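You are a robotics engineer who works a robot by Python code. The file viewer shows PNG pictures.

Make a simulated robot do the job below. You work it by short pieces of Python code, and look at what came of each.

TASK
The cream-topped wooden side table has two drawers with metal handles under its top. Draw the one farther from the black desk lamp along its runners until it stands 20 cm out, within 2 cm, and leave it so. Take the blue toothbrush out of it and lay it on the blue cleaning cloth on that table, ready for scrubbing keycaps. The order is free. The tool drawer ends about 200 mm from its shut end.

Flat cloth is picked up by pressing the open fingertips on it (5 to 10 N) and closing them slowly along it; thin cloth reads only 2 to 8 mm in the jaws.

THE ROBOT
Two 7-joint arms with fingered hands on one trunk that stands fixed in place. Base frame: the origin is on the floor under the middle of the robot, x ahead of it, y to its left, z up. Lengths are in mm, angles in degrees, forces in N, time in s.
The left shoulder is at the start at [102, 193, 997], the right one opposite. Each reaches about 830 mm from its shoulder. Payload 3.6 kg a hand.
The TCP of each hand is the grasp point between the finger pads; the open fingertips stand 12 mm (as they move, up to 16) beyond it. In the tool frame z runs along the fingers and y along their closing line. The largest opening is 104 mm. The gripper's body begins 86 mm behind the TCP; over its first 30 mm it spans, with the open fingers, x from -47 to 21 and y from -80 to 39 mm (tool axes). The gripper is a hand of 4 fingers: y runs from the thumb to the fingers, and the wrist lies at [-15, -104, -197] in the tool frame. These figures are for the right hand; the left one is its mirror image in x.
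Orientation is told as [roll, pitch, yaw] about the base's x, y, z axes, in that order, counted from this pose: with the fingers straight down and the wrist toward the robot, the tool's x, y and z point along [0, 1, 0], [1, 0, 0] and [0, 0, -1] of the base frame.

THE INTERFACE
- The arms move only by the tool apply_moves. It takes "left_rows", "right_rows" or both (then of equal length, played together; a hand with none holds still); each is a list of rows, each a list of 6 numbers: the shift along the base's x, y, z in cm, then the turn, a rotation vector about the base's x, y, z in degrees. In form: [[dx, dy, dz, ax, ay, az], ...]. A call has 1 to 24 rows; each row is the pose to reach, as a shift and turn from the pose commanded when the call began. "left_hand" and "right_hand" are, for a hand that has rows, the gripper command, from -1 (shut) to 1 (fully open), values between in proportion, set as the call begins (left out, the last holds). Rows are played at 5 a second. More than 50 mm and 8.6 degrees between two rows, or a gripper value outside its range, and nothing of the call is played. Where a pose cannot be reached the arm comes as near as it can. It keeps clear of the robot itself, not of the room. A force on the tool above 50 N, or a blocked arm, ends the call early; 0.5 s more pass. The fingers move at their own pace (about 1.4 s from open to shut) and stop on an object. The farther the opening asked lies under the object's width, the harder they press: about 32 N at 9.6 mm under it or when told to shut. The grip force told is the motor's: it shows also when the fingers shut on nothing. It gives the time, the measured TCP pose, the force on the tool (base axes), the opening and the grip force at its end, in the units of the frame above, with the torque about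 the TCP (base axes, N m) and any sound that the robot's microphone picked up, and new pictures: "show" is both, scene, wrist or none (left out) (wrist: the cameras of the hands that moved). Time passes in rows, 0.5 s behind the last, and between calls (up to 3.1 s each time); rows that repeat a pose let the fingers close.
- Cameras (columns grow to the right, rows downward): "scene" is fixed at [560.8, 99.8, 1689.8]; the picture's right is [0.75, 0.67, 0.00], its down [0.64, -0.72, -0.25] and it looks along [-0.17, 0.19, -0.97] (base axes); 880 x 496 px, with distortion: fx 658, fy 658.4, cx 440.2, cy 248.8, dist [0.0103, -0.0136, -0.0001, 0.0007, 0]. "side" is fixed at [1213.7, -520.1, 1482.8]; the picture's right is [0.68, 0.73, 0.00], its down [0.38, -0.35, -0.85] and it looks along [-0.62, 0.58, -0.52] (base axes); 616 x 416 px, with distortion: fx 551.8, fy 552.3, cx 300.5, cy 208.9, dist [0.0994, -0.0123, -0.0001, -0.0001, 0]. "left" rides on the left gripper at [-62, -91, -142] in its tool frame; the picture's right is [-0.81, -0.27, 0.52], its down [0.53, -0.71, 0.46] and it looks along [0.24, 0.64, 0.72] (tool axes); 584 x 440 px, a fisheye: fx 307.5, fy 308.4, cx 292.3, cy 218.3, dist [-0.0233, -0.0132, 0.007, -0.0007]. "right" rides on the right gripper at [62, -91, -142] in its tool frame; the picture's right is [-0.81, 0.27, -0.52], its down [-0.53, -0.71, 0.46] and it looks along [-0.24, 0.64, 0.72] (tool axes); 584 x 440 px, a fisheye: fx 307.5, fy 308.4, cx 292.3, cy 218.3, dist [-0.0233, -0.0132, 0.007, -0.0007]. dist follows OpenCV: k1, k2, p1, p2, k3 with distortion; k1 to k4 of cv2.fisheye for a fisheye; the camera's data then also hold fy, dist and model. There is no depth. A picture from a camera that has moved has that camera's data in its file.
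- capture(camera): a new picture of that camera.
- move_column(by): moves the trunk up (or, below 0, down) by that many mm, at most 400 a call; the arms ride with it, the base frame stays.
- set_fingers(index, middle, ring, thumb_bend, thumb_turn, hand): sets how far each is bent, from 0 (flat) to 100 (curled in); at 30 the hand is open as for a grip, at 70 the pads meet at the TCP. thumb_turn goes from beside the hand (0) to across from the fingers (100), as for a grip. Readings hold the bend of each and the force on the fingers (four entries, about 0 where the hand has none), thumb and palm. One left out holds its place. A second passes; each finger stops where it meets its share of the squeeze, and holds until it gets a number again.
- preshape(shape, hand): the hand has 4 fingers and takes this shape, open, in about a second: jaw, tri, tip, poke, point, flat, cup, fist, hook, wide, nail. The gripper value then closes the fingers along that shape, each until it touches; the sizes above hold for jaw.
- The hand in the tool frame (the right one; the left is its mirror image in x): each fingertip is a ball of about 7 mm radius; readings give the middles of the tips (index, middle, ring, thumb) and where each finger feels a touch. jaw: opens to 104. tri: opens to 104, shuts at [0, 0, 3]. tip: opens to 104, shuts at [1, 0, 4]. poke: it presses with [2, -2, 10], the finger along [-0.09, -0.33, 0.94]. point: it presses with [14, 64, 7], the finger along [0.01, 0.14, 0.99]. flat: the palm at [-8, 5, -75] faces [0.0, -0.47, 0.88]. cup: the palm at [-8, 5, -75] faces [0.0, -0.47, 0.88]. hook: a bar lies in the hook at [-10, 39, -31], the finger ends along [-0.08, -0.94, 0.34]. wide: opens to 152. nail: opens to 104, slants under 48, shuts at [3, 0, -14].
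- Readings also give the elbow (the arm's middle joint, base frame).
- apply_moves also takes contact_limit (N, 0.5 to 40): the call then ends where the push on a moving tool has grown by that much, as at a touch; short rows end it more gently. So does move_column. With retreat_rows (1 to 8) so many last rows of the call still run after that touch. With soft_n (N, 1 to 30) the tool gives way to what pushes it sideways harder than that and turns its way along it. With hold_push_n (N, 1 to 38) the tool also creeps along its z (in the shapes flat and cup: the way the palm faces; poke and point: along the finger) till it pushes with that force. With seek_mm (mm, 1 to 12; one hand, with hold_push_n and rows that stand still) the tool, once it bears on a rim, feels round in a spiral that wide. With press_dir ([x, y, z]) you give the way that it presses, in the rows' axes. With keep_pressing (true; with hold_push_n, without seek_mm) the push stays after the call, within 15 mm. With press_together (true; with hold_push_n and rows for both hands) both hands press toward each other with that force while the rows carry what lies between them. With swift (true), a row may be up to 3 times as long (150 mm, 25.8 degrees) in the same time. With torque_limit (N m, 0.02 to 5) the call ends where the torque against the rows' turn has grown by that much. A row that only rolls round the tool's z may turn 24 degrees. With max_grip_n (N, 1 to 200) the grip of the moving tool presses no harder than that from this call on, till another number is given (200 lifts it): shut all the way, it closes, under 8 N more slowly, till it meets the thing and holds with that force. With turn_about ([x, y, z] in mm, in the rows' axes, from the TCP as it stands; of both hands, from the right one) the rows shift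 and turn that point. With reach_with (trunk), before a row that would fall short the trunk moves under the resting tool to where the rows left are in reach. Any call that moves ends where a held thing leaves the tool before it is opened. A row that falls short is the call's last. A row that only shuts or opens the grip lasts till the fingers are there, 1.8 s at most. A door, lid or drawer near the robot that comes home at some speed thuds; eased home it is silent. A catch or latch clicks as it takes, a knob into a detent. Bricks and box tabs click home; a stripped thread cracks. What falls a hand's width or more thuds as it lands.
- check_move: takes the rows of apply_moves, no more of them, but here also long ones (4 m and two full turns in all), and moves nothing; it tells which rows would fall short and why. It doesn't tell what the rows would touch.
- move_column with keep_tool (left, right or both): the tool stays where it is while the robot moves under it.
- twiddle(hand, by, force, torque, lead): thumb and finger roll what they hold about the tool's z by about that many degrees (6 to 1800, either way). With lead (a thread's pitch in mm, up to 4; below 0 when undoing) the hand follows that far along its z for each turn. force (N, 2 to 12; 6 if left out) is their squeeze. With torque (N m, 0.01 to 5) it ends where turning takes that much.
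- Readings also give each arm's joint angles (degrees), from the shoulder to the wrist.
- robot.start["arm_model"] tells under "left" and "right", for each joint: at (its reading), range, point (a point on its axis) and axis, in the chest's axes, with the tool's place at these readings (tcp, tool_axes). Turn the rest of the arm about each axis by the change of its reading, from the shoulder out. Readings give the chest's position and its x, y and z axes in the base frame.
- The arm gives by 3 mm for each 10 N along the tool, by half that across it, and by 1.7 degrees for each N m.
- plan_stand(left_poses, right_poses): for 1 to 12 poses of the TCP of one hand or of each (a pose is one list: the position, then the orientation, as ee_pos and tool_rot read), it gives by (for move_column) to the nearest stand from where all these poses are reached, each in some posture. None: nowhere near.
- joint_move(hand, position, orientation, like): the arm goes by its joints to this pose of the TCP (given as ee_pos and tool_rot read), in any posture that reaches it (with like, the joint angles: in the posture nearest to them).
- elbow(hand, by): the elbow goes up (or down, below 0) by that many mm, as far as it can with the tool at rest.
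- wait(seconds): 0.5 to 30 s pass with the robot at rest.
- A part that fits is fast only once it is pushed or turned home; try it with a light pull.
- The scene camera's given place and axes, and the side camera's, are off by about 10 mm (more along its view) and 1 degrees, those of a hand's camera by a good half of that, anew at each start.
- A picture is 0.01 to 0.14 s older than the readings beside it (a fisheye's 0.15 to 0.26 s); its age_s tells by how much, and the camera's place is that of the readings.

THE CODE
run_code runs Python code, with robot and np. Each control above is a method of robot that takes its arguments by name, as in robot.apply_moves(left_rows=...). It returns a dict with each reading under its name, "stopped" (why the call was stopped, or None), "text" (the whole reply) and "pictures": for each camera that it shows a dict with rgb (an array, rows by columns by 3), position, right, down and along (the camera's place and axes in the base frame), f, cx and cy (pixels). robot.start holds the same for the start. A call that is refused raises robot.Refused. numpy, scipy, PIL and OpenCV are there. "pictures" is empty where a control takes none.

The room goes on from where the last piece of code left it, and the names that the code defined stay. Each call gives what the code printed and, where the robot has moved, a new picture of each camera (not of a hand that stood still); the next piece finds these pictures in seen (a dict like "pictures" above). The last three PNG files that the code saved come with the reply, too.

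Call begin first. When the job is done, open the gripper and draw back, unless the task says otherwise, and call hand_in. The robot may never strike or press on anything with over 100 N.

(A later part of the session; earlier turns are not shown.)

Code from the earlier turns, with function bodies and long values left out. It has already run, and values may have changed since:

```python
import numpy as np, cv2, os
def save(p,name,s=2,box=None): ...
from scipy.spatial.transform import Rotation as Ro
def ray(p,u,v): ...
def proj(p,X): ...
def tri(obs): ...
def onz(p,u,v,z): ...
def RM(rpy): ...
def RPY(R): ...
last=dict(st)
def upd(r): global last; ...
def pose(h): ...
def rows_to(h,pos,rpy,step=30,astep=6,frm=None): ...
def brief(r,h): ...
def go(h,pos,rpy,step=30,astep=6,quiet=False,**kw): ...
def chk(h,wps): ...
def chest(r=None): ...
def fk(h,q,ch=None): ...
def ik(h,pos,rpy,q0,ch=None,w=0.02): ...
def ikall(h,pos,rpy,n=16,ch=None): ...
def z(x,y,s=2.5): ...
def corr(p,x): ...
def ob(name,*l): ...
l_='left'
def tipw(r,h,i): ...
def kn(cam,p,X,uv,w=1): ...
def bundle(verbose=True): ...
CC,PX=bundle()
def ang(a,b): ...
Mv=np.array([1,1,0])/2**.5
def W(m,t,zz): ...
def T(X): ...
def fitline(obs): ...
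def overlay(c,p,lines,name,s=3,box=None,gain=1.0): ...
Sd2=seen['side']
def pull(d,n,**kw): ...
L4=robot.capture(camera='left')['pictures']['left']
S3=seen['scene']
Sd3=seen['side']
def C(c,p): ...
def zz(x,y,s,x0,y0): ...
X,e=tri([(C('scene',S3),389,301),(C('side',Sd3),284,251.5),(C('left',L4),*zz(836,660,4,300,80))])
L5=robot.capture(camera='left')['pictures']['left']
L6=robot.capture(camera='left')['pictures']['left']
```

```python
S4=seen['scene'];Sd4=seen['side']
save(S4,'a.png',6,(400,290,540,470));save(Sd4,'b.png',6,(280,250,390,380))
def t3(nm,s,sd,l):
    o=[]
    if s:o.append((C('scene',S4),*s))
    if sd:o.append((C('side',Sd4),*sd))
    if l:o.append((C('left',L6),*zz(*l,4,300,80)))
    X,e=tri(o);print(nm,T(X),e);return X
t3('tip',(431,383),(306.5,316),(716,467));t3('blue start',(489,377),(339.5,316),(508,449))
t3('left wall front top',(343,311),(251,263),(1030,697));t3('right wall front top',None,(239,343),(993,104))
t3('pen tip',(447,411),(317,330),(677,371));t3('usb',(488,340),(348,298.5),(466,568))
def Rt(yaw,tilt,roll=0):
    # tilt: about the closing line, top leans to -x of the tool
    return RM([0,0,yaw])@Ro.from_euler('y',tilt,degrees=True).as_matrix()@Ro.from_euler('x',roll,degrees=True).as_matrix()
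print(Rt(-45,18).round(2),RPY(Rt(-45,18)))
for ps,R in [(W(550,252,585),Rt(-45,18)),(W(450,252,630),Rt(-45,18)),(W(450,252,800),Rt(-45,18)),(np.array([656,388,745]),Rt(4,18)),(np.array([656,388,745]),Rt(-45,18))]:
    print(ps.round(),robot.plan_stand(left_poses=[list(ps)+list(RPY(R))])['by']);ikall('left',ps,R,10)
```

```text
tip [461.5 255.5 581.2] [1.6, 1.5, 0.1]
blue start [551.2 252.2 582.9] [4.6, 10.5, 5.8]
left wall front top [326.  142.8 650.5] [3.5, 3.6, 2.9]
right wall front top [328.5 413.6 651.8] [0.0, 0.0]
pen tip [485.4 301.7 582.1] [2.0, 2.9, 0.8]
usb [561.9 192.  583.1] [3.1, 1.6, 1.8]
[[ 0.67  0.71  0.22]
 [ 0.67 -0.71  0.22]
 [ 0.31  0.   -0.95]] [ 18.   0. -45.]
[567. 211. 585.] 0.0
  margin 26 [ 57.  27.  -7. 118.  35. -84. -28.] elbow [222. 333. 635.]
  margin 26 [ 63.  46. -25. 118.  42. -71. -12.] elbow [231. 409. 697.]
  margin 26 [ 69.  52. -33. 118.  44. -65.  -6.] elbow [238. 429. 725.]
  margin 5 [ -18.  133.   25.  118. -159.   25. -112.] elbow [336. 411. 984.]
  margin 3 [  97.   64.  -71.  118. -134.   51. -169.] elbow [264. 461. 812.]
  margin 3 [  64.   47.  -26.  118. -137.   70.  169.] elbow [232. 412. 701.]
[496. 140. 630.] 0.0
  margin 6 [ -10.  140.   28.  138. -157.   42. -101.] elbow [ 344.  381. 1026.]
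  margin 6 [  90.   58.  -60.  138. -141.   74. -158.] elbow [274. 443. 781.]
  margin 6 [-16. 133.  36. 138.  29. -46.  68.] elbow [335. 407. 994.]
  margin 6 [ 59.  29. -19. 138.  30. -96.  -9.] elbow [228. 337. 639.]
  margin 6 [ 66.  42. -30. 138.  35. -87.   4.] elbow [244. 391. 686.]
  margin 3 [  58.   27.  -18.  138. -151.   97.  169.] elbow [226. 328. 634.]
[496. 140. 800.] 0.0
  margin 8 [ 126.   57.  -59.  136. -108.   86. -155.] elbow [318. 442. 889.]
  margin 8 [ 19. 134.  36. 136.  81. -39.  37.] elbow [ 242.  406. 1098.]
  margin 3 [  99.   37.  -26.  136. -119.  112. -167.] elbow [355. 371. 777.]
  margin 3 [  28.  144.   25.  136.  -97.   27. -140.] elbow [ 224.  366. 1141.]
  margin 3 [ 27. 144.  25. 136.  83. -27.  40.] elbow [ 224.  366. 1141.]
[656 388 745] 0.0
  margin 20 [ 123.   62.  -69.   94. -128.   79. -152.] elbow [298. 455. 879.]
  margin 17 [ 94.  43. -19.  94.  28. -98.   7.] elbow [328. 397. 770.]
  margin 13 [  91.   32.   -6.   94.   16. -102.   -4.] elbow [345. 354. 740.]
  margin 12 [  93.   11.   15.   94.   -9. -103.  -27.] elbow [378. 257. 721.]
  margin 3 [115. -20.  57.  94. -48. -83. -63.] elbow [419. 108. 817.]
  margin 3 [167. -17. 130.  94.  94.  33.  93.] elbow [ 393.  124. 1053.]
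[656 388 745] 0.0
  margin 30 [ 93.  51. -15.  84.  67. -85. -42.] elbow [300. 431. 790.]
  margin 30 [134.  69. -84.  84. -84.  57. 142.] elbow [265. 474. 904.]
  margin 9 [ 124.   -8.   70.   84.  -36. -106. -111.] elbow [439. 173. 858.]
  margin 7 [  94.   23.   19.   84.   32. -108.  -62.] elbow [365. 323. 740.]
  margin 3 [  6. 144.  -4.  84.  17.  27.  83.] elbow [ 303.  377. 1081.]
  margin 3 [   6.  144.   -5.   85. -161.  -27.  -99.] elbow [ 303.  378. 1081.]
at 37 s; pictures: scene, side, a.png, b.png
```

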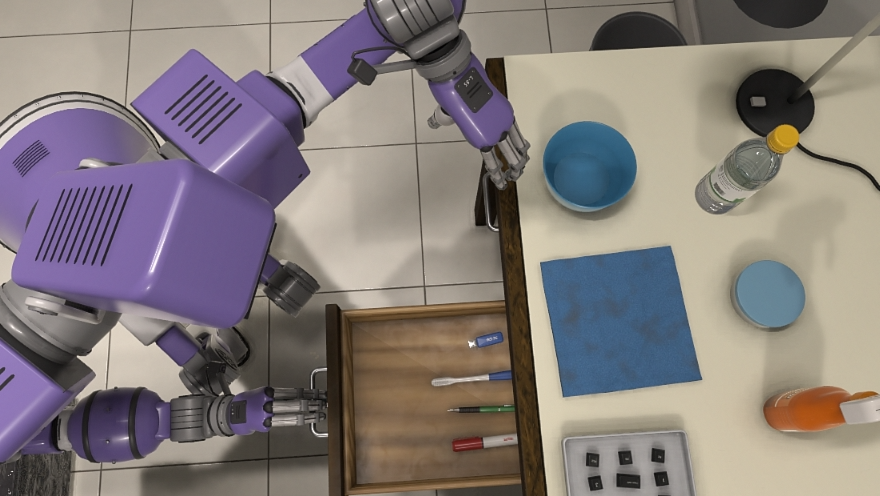

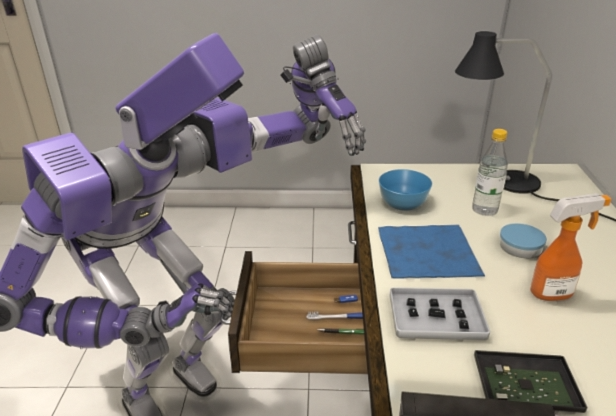

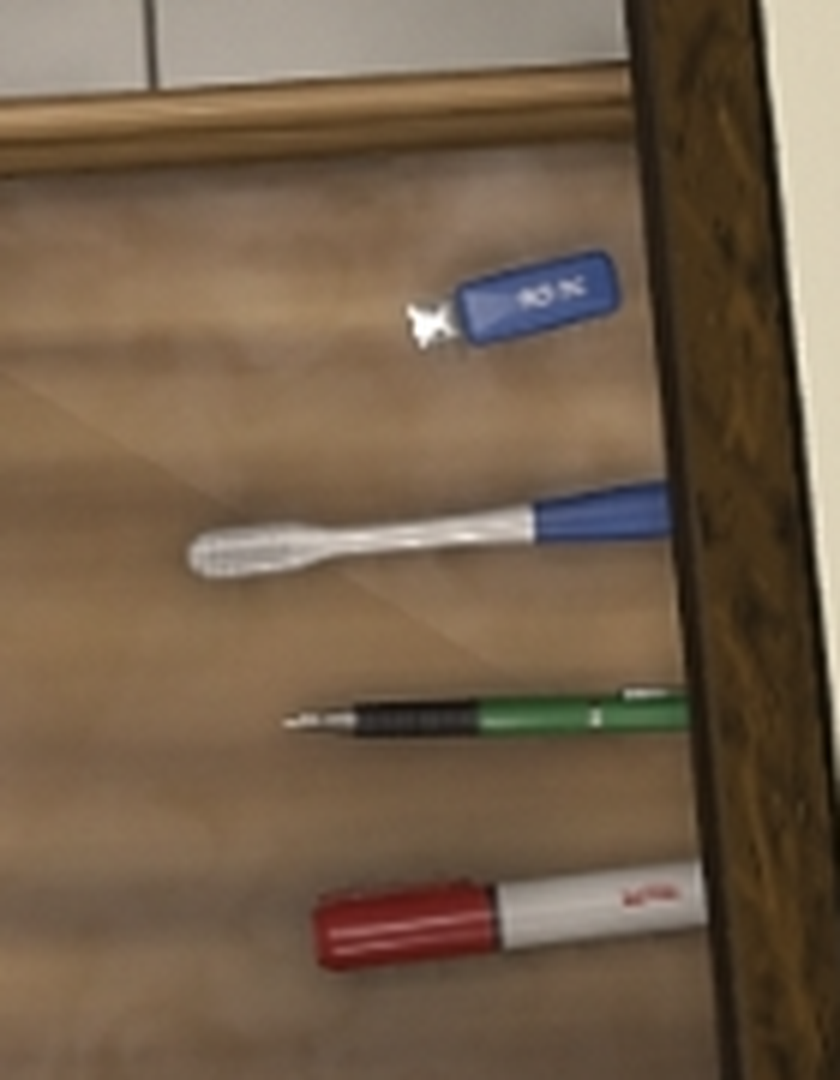

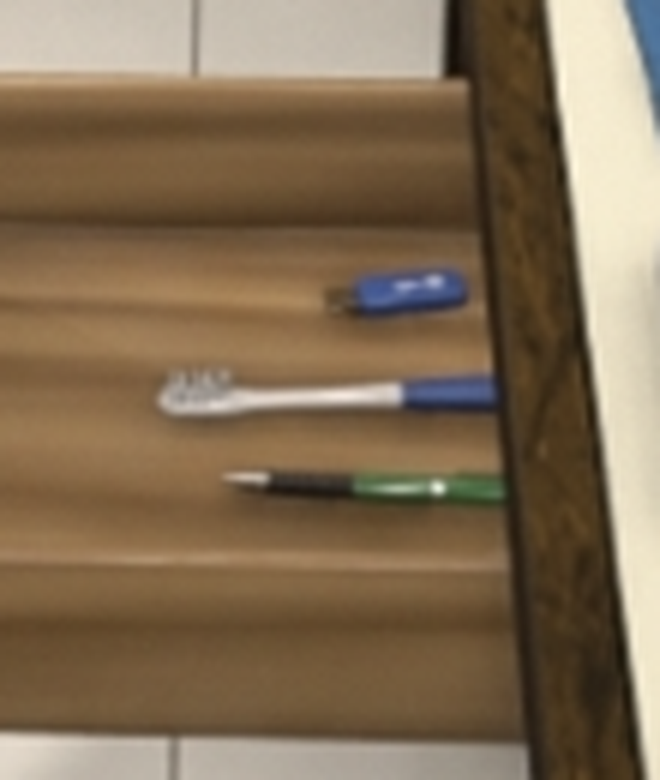

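```python
Xb=t3('blue start',(488.4,376.9),(346.6,315.1),(508,449))
p_out=np.array(last['right_ee_pos']);R_grip=pose('right')[1]
r=upd(robot.apply_moves(right_rows=[[0]*6]*5,right_hand=-0.3));print(r['stopped'],r['right_finger_gap'],r['right_force'],r['right_finger forces'])
r=go('right',p_out-Mv*60,R_grip,step=8,contact_limit=5)
r=upd(robot.move_column(by=110));brief(r,'right');brief(r,'left')
```

```text
blue start [556.4 251.8 583.4] [1.7, 1.1, 0.6]
None 35.4 [-0.5, 0.0, -0.4] [0.0, 0.0, 0.0, 0.1, 0.1, 0.0]
stopped None t 42.5
  ee_pos [349.6, -31.1, 620.8]
  tool_rot [-1.4, -74.7, 46.1]
  force [-0.6, 0.7, -0.4]
  ft_torque [0.02, 0.02, -0.01]
  finger_gap 35.4
  grasp_force 0.0
  finger forces [0.1, 0.0, 0.1, 0.0, 0.0, 0.0]
  joint angles [11.0, 41.8, -32.9, 123.6, 14.7, 38.2, -4.1]
  elbow [18.0, -388.4, 680.9]
 | right joints allow a turn about the tool's z of: [60.0, -100.0]
 | trunk travel left (down, up): [-135.0, 401.0]
 | chest position: [113.6, -0.5, 912.5]
stopped None t 44.3
  ee_pos [348.6, -29.9, 729.7]
  tool_rot [-1.3, -74.9, 45.9]
  force [-0.5, -0.1, 0.3]
  ft_torque [0.0, 0.01, -0.02]
  finger_gap 35.4
  grasp_force 0.1
  finger forces [0.1, 0.0, 0.0, 0.0, 0.0, 0.0]
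  joint angles [8.9, 37.3, -30.1, 119.2, 8.4, 36.4, 4.9]
  elbow [-0.1, -371.9, 779.7]
 | trunk travel left (down, up): [-245.0, 291.0]
 | chest position: [81.9, 0.3, 1030.3]
stopped None t 44.3
  ee_pos [365.5, 380.9, 1013.1]
  tool_rot [-0.1, 0.5, 0.0]
  force [-0.2, -0.4, 0.2]
  ft_torque [0.01, 0.03, 0.01]
  finger_gap 103.8
  grasp_force 0.0
  finger forces [0.0, 0.0, 0.1, 0.0, 0.0, 0.0]
  joint angles [46.7, 78.6, 45.7, 125.8, 92.4, -110.8, 29.4]
  elbow [126.7, 503.1, 980.2]
 | trunk travel left (down, up): [-245.0, 291.0]
 | chest position: [81.9, 0.3, 1030.3]
at 44 s; pictures: scene, right, left, side
```

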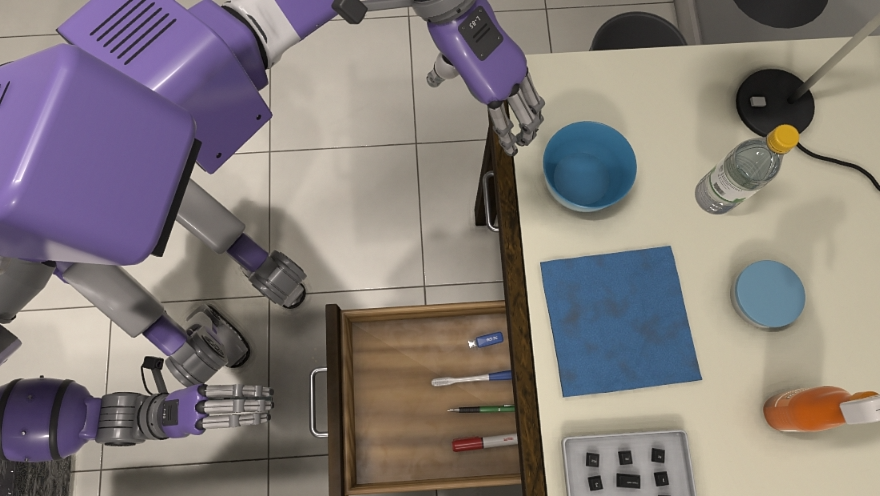

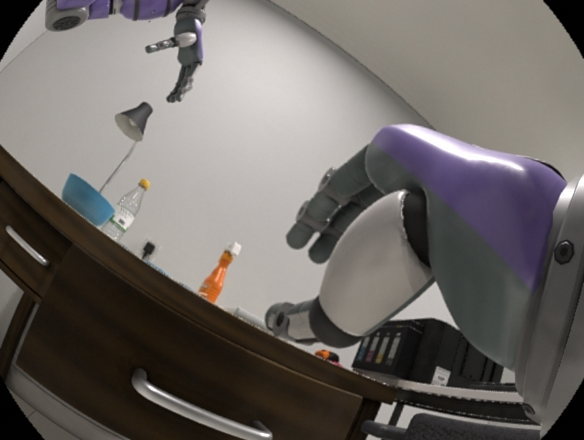

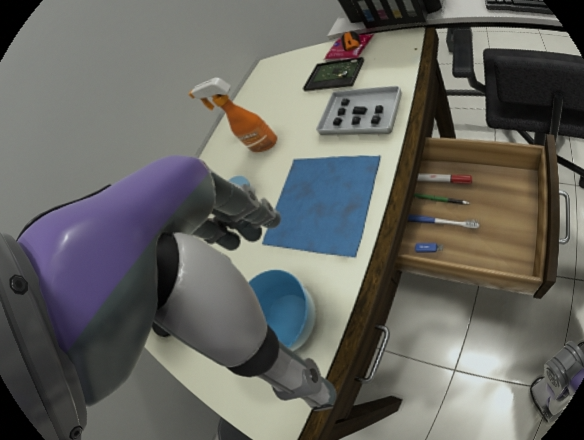

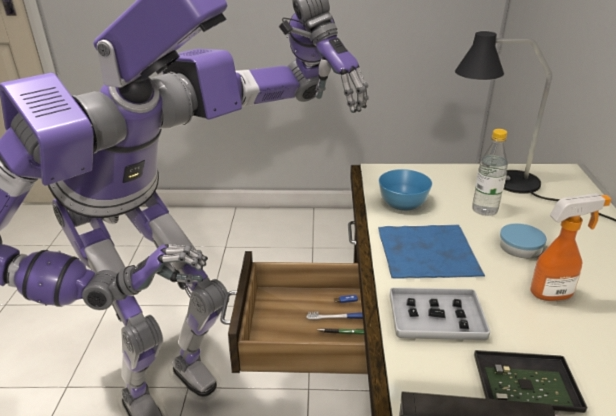

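```python
r=upd(robot.preshape(shape='nail',hand='left'));print(r['left_fingertips'],r['left_finger_gap'],r['left_bend'])
RG=Rt(-45,20)
wps=[(W(500,130,900),Rt(-20,10)),(W(490,250,800),RG),(W(490,250,660),RG),(W(555,252,585),RG),(W(455,252,620),RG),(W(455,252,800),RG),(np.array([656,388,810]),Rt(4,20)),(np.array([656,388,745]),Rt(4,20))]
chk('left',wps)
q=np.array(last['left_joint angles'])
for ps,R in wps:
    q,e=ik('left',ps,R,q);pts=fk('left',q)[2];print(T(ps),q.round(),round(e,1),'elbow',T(pts[3]),'wrist',T(pts[5]))
```

```text
[[0.2, 57.2, 2.1], [9.0, -3.3, -42.2], [24.1, -7.1, -51.2], [0.0, -58.9, 2.2]] 97.6 [31.0, 90.0, 93.0, 30.0, 97.0]
every row is in reach
left fingertips at the last pose, as now bent (base frame): [[715.0, 393.0, 743.0], [654.0, 382.0, 788.0], [649.0, 394.0, 802.0], [597.0, 385.0, 743.0]]
[500. 130. 900.] [ 15. 101.  36. 138.  78. -66.  37.] 0.0 elbow [ 455.7 -245.  1082. ] wrist [ 438.2   43.6 1096.9]
[490. 250. 800.] [-20. 126.  44. 128.  51. -42.  42.] 0.0 elbow [ 501.7 -108.9 1112.1] wrist [436.6 145.6 990.5]
[490. 250. 660.] [-48. 129.  49. 119.  21. -41.  57.] 0.0 elbow [ 518.8  -76.8 1016.6] wrist [436.6 145.6 850.5]
[555. 252. 585.] [-60. 132.  51.  98.  14. -26.  58.] 0.0 elbow [515.7 -63.1 973.5] wrist [501.6 147.6 775.5]
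[455. 252. 620.] [-59. 132.  54. 119.  12. -47.  62.] 0.0 elbow [516.1 -59.7 977. ] wrist [401.6 147.6 810.5]
[455. 252. 800.] [-31. 124.  59. 133.  48. -53.  43.] 0.0 elbow [ 510.9 -106.1 1077. ] wrist [401.6 147.6 990.5]
[738.2 189.5 810. ] [-35. 126.  59.  86.  61. -57.  42.] 0.0 elbow [ 513.6  -97.7 1067.3] wrist [ 624.4  161.3 1000.5]
[738.2 189.5 745. ] [-42. 127.  58.  84.  55. -51.  49.] 0.0 elbow [ 517.5  -86.  1041.4] wrist [624.4 161.3 935.5]
at 45 s; pictures: scene, left, side
```

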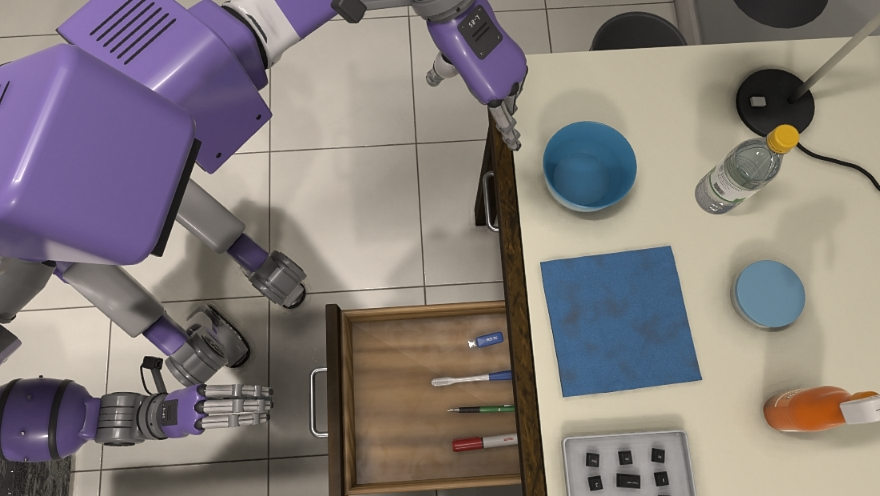

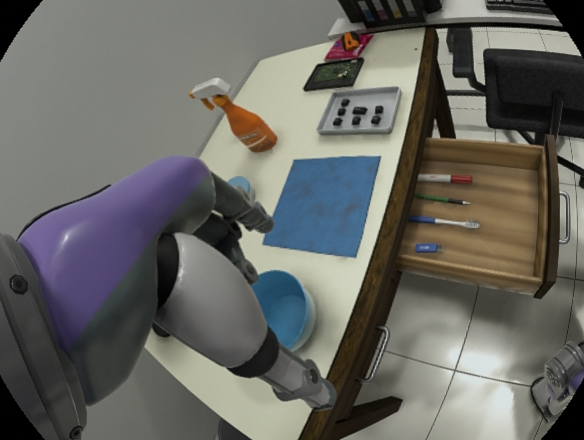

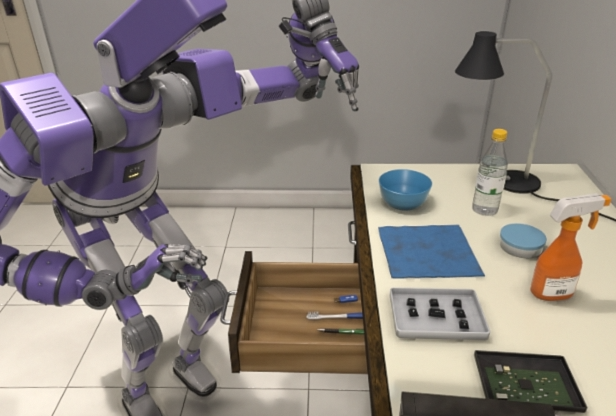

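```python
r=go('left',W(500,130,900),Rt(-20,10),quiet=True,left_hand=-0.5);print(r['stopped'],r['left_joint angles'])
r=go('left',W(490,250,780),RG,step=25,astep=4);print(r['left_fingertips'],T(r['left_ee_pos']),T(r['left_elbow']))
L7=robot.capture(camera='left')['pictures']['left'];r7=dict(last)
save(L7,'a.png',2.5)
```

```text
None [25.4, 107.1, 23.2, 137.7, 79.0, -59.8, 38.5]
stopped None t 51.1
  ee_pos [523.2, 170.0, 780.4]
  tool_rot [20.1, -0.3, -45.0]
  force [0.3, 1.0, 0.5]
  ft_torque [-0.02, -0.01, -0.01]
  finger_gap 25.5
  grasp_force 0.0
  finger forces [0.1, 0.1, 0.0, 0.0, 0.1, 0.0]
  joint angles [-16.8, 131.3, 35.4, 127.7, 41.9, -36.7, 52.4]
  elbow [287.0, 414.6, 1130.5]
 | left joints allow a turn about the tool's z of: [20.0, -90.0]
 | trunk travel left (down, up): [-245.0, 291.0]
 | chest position: [81.7, 0.4, 1030.3]
[[-1.7, 20.5, -13.6], [7.3, -2.3, -47.5], [25.5, -6.8, -54.8], [-1.8, -21.2, -15.0]] [490.2 249.8 780.4] [ 496.1  -90.2 1130.5]
at 51 s; pictures: scene, left, side, a.png
```

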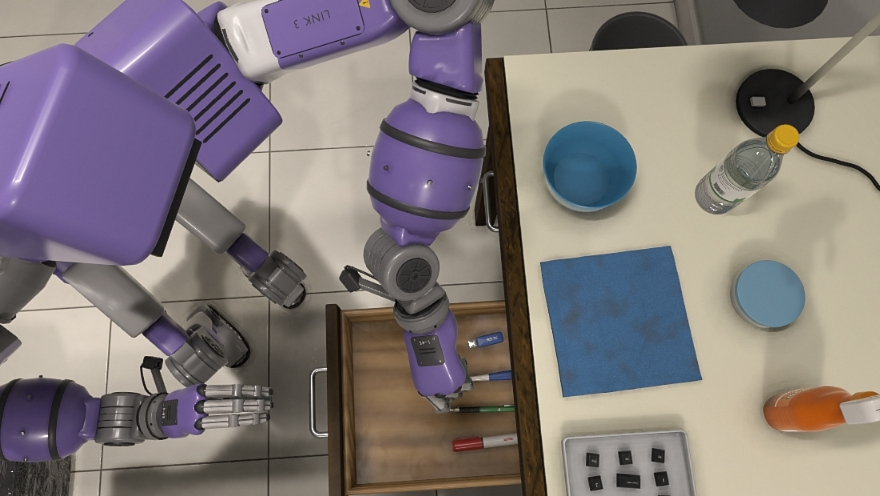

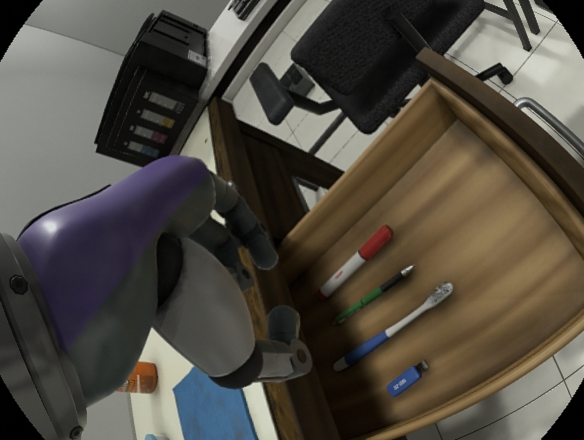

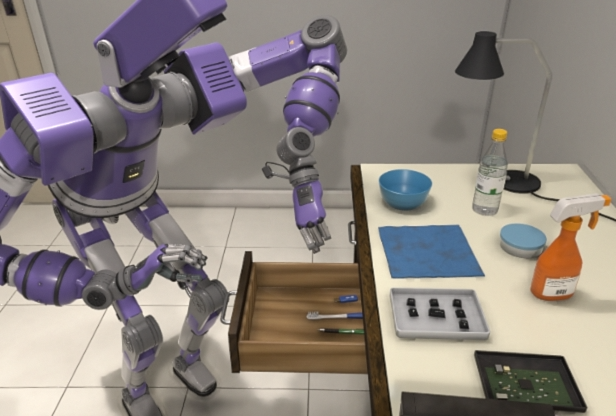

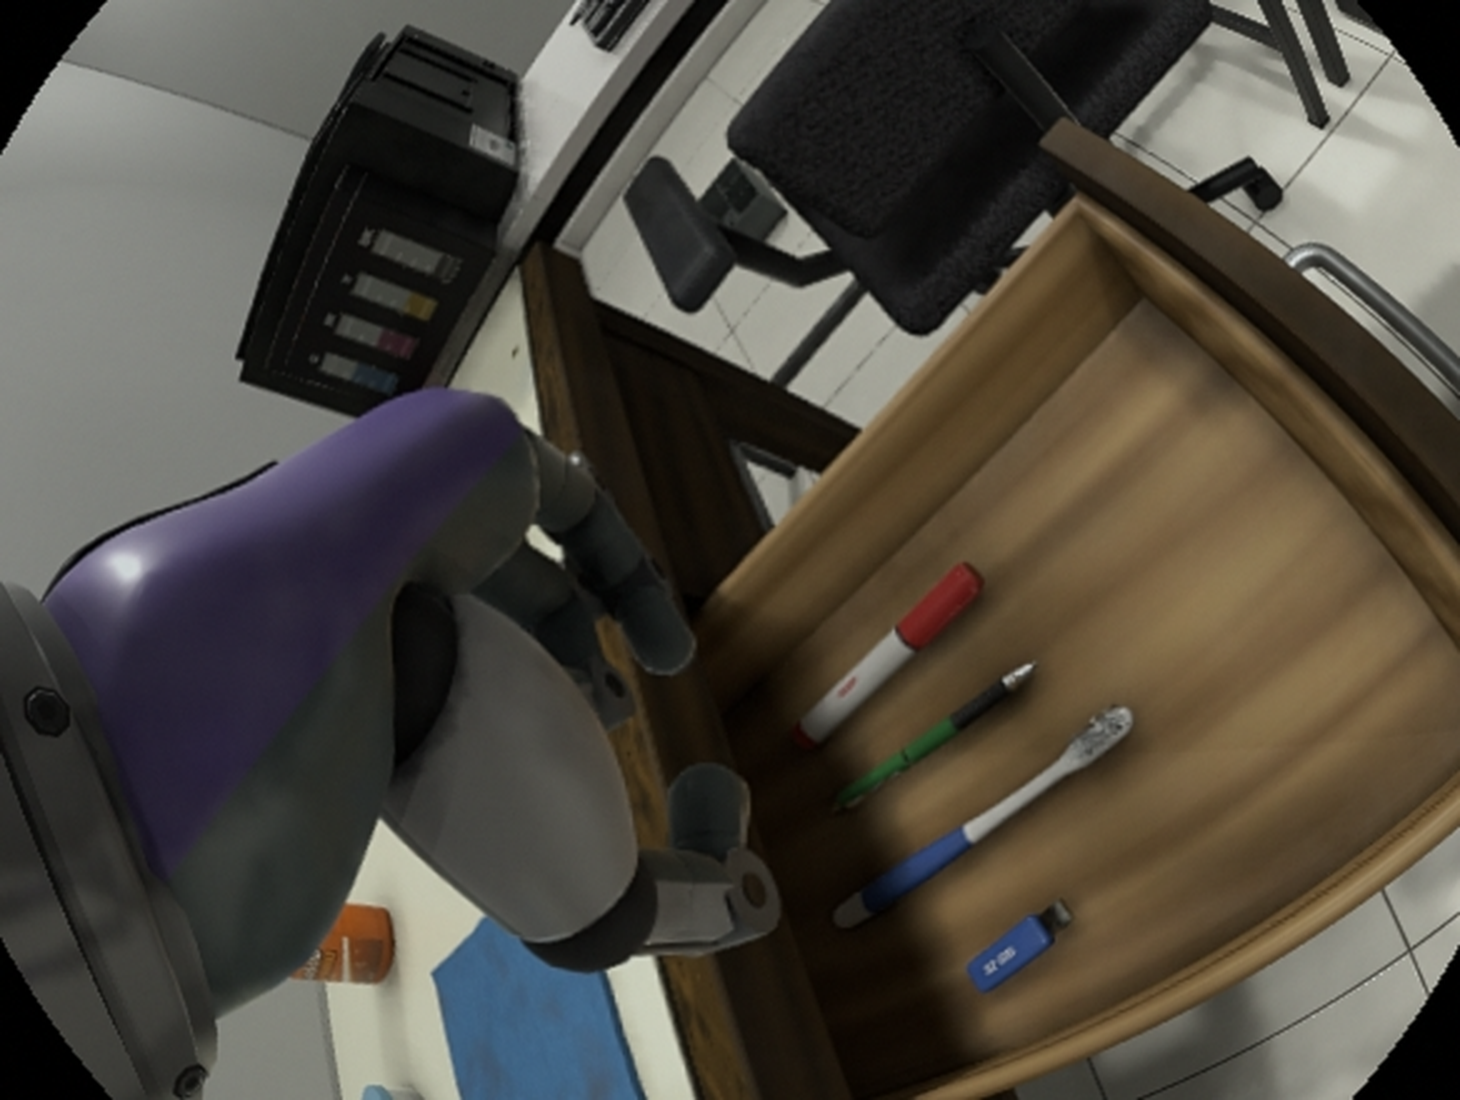

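```python
r=go('left',W(500,252,650),RG,step=15,contact_limit=6);print(r['left_fingertips'],T(r['left_ee_pos']),T(r['left_elbow']))
L8=robot.capture(camera='left')['pictures']['left'];r8=dict(last)
def bright(p,g=0.7): return (255*(p['rgb']/255.)**g).astype(np.uint8)
save(bright(L7),'a.png',5,(240,210,480,410));save(bright(L8),'b.png',4,(200,140,500,440))
```

```text
stopped None t 56.8
  ee_pos [531.0, 174.9, 649.1]
  tool_rot [20.1, 0.1, -45.1]
  force [-0.8, -0.7, -0.4]
  ft_torque [-0.02, -0.02, -0.03]
  finger_gap 25.5
  grasp_force 0.0
  finger forces [0.0, 0.0, 0.0, 0.0, 0.0, 0.1]
  joint angles [-44.9, 132.8, 42.5, 115.7, 16.6, -37.1, 63.8]
  elbow [324.3, 408.4, 1029.5]
 | left joints allow a turn about the tool's z of: [30.0, -70.0]
 | trunk travel left (down, up): [-245.0, 291.0]
 | chest position: [81.8, 0.3, 1030.3]
[[-1.7, 20.5, -13.6], [7.3, -2.3, -47.5], [25.5, -6.8, -54.8], [-1.8, -21.2, -15.0]] [499.1 251.8 649.1] [ 518.1  -59.5 1029.5]
at 57 s; pictures: scene, left, side, a.png, b.png
```

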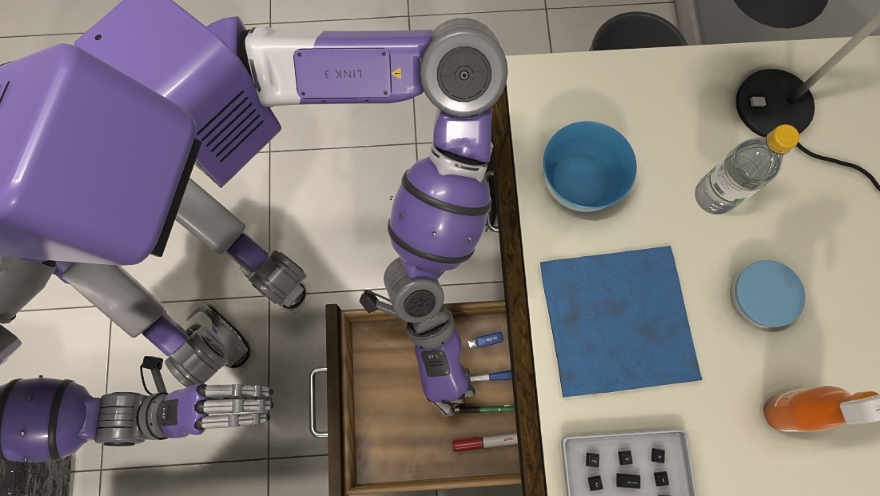

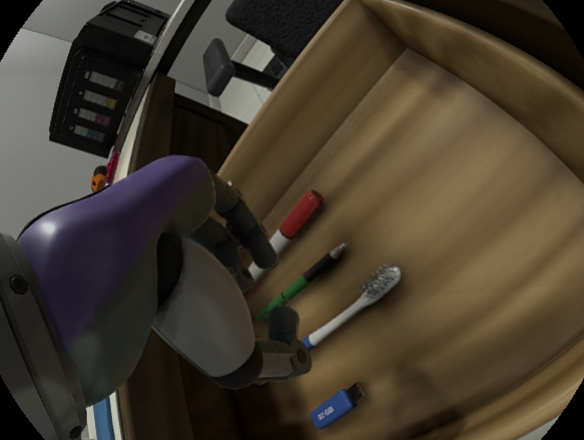

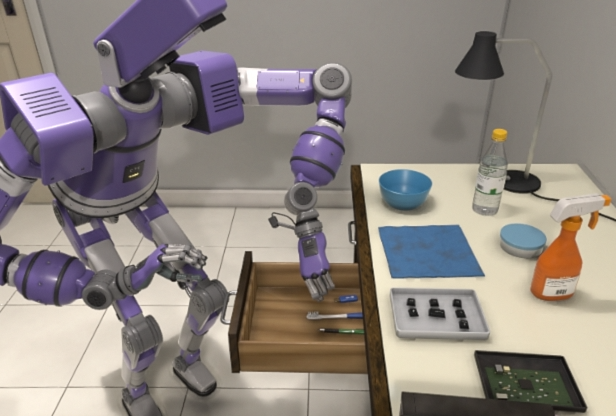

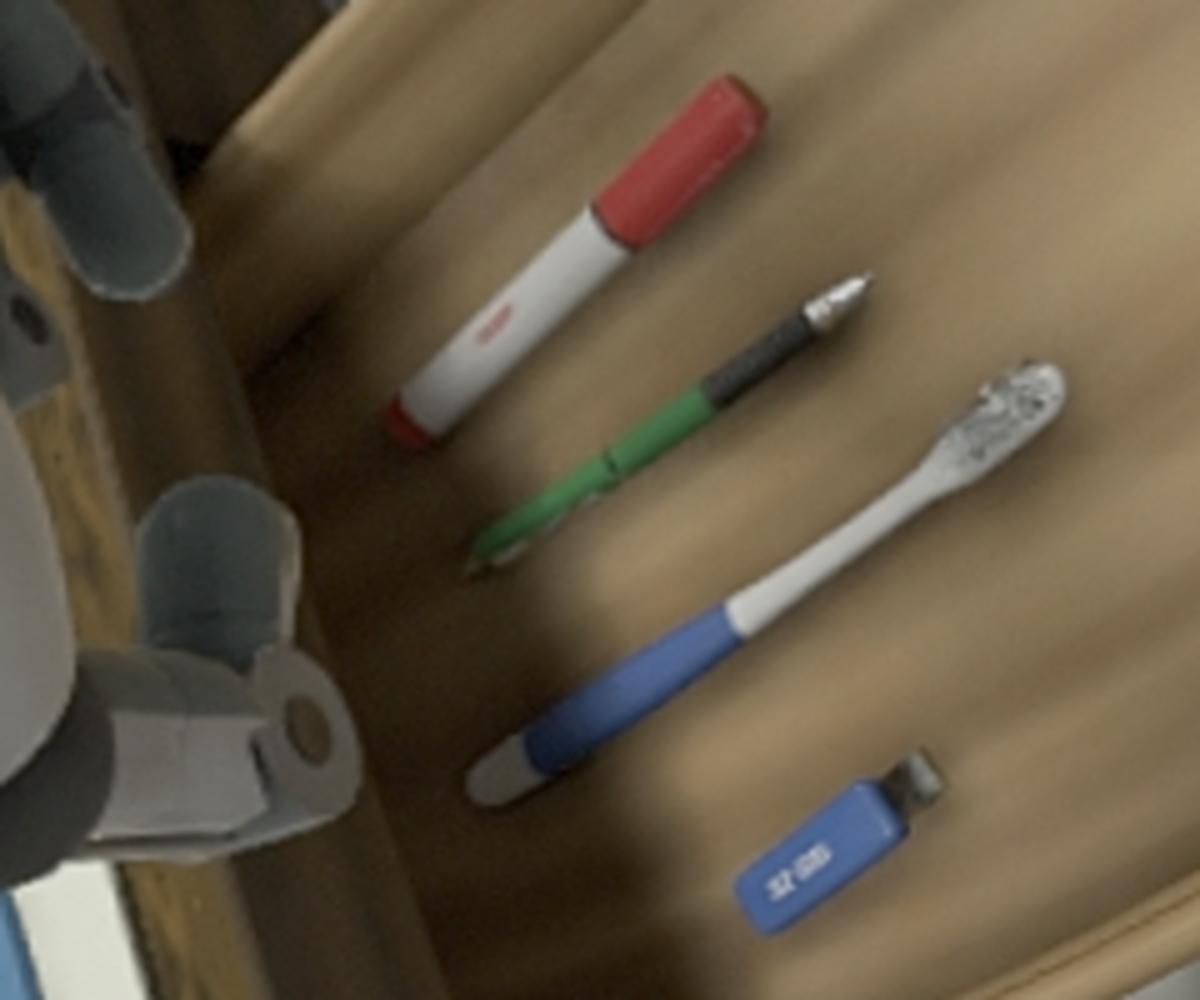

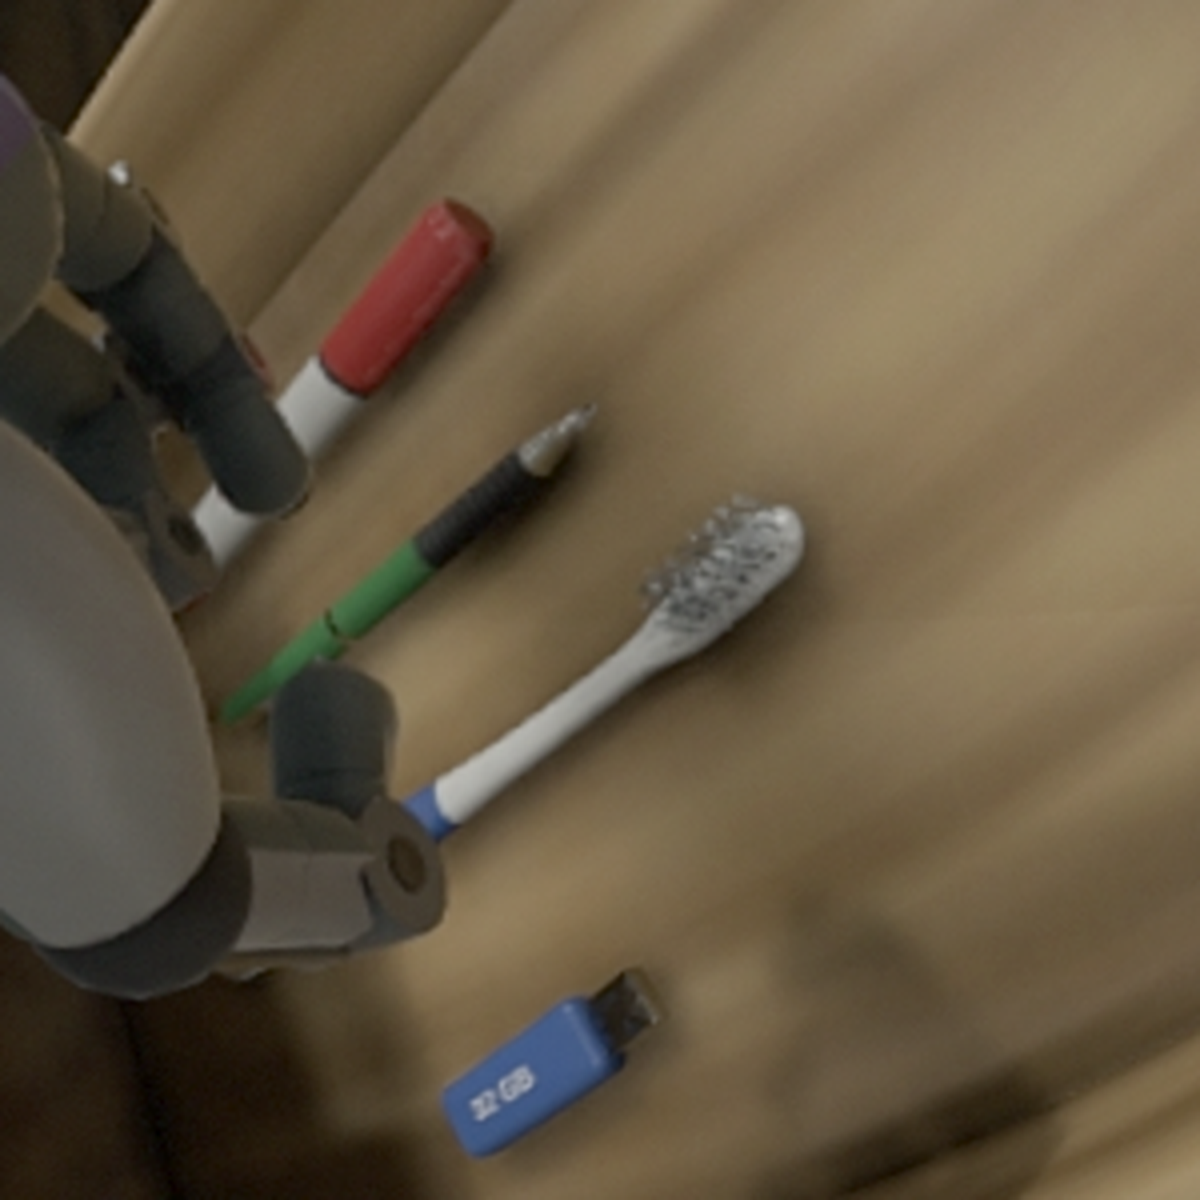

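```python
a7=lambda x,y:zz(x,y,5,240,210);a8=lambda x,y:zz(x,y,4,200,140);a6=lambda x,y:zz(x,y,4,300,80)
as_=lambda x,y:zz(x,y,6,400,290);ad=lambda x,y:zz(x,y,6,280,250)
ob('bblue',(l_,L7,a7(735,619)),(l_,L8,a8(445,804)),(l_,L6,a6(508,449)),('scene',S4,as_(533,524)),('side',Sd4,ad(402,393)))
ob('btip',(l_,L7,a7(1058,371)),(l_,L8,a8(795,515)),(l_,L6,a6(716,467)),('scene',S4,as_(189,556)),('side',Sd4,ad(159,399)))
ob('pgreen',(l_,L7,a7(708,396)),(l_,L8,a8(424,554)),(l_,L6,a6(567,358)),('scene',S4,as_(478,717)),('side',Sd4,ad(353,486)))
ob('ptip',(l_,L7,a7(872,274)),(l_,L8,a8(595,407)),(l_,L6,a6(677,371)),('scene',S4,as_(283,722)),('side',Sd4,ad(223,478)))
ob('mred',(l_,L7,a7(612,229)),(l_,L8,a8(341,378)),(l_,L6,a6(578,265)),('scene',S4,as_(496,916)))
ob('usb',(l_,L7,a7(800,872)),(l_,L8,a8(503,1094)),(l_,L6,a6(459,568)),('scene',S4,as_(551,293)),('side',Sd4,ad(420,283)))
ob('dcorner',(l_,L7,z(1143,297)),(l_,L8,(407,49)),(l_,L6,a6(974,222)))
kn('left',L8,tipw(r8,'left',0),a8(263,470),2);kn('left',L8,tipw(r8,'left',3),a8(335,722),2)
CC,PX=bundle(False)
print({c:CC[c].round(2) for c in CC})
for n in ['bblue','btip','pgreen','ptip','mred','usb','dcorner','CNL','CNR','CFR','CFL']: print(n,T(PX[n]))
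print('tips proj',(proj(C('left',L8),[tipw(r8,'left',0),tipw(r8,'left',3)])-[200,140])*4)
zb=PX['bblue'][2]
print('end',T(onz(C('left',L7),*a7(470,793),zb)),'blue end',T(onz(C('left',L7),*a7(533,754),zb)))
print('width at blue start',np.linalg.norm(onz(C('left',L8),*a8(436,783),zb)-onz(C('left',L8),*a8(456,826),zb)))
```

```text
{'scene': array([-1.  , -0.48,  7.52,  0.47,  0.31, -0.03]), 'side': array([  1.38,  -2.76, -10.51,  -0.68,  -0.33,   0.54]), 'left': array([ 3.21, -9.03,  2.68,  0.15,  0.1 ,  0.57]), 'right': array([-0.13,  1.05,  2.23,  0.11, -0.01, -0.11])}
bblue [556.7 250.  581.5]
btip [460.7 253.9 578. ]
pgreen [537.2 300.9 581.8]
ptip [484.8 299.  580.3]
mred [537.9 352.  586.5]
usb [565.8 187.9 584.6]
dcorner [332.1 404.3 574.1]
CNL [633.4  96.8 730.9]
CNR [646.5 293.7 732.6]
CFR [845.1 281.6 733.2]
CFL [831.5  82.7 730.6]
tips proj [[264.13629668 469.27238742]
 [336.61785301 721.81249391]]
end [651.3 250.5 581.5] blue end [626.5 251.  581.5]
width at blue start 10.96357605893262
at 57 s; pictures: none, as the robot has not moved
```

```python
RG=Rt(-45,22);off=np.array([-1.75,-0.35,-14.3])
Pg=W(563,250,582)
def tcp_for(P,R): return P-R@off
pre=tcp_for(Pg-RG[:,2]*22,RG)
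chk('left',[(pre,RG),(tcp_for(Pg+RG[:,2]*4,RG),RG),(tcp_for(Pg+W(-100,0,25),RG),RG)])
r=go('left',pre,RG,step=6,contact_limit=4);print([T(tipw(r,'left',i)) for i in range(4)])
L9=robot.capture(camera='left')['pictures']['left'];r9=dict(last)
save(bright(L9),'a.png',4,(170,160,440,430))
save(robot.capture(camera='side')['pictures']['side'],'b.png',6,(270,190,400,350))
save(robot.capture(camera='right')['pictures']['right'],'c.png',4,(20,150,300,400))
```

```text
every row is in reach
left fingertips at the last pose, as now bent (base frame): [[518.0, 137.0, 608.0], [500.0, 151.0, 643.0], [506.0, 163.0, 656.0], [489.0, 166.0, 609.0]]
stopped None t 60.6
  ee_pos [575.0, 221.8, 592.4]
  tool_rot [22.0, 0.2, -45.1]
  force [0.9, 0.0, -0.4]
  ft_torque [-0.03, -0.01, 0.0]
  finger_gap 25.5
  grasp_force 0.1
  finger forces [0.1, 0.0, 0.0, 0.1, 0.0, 0.0]
  joint angles [-54.9, 133.7, 45.1, 98.5, 8.9, -26.4, 65.1]
  elbow [327.0, 403.3, 991.9]
 | left joints allow a turn about the tool's z of: [30.0, -70.0]
 | trunk travel left (down, up): [-245.0, 291.0]
 | chest position: [81.8, 0.3, 1030.3]
[array([556.7, 270.3, 604.3]), array([552.4, 247.6, 639.2]), array([566.5, 243.2, 652.8]), array([556.2, 228.6, 605.7])]
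at 61 s; pictures: scene, left, side, a.png, b.png, c.png
```

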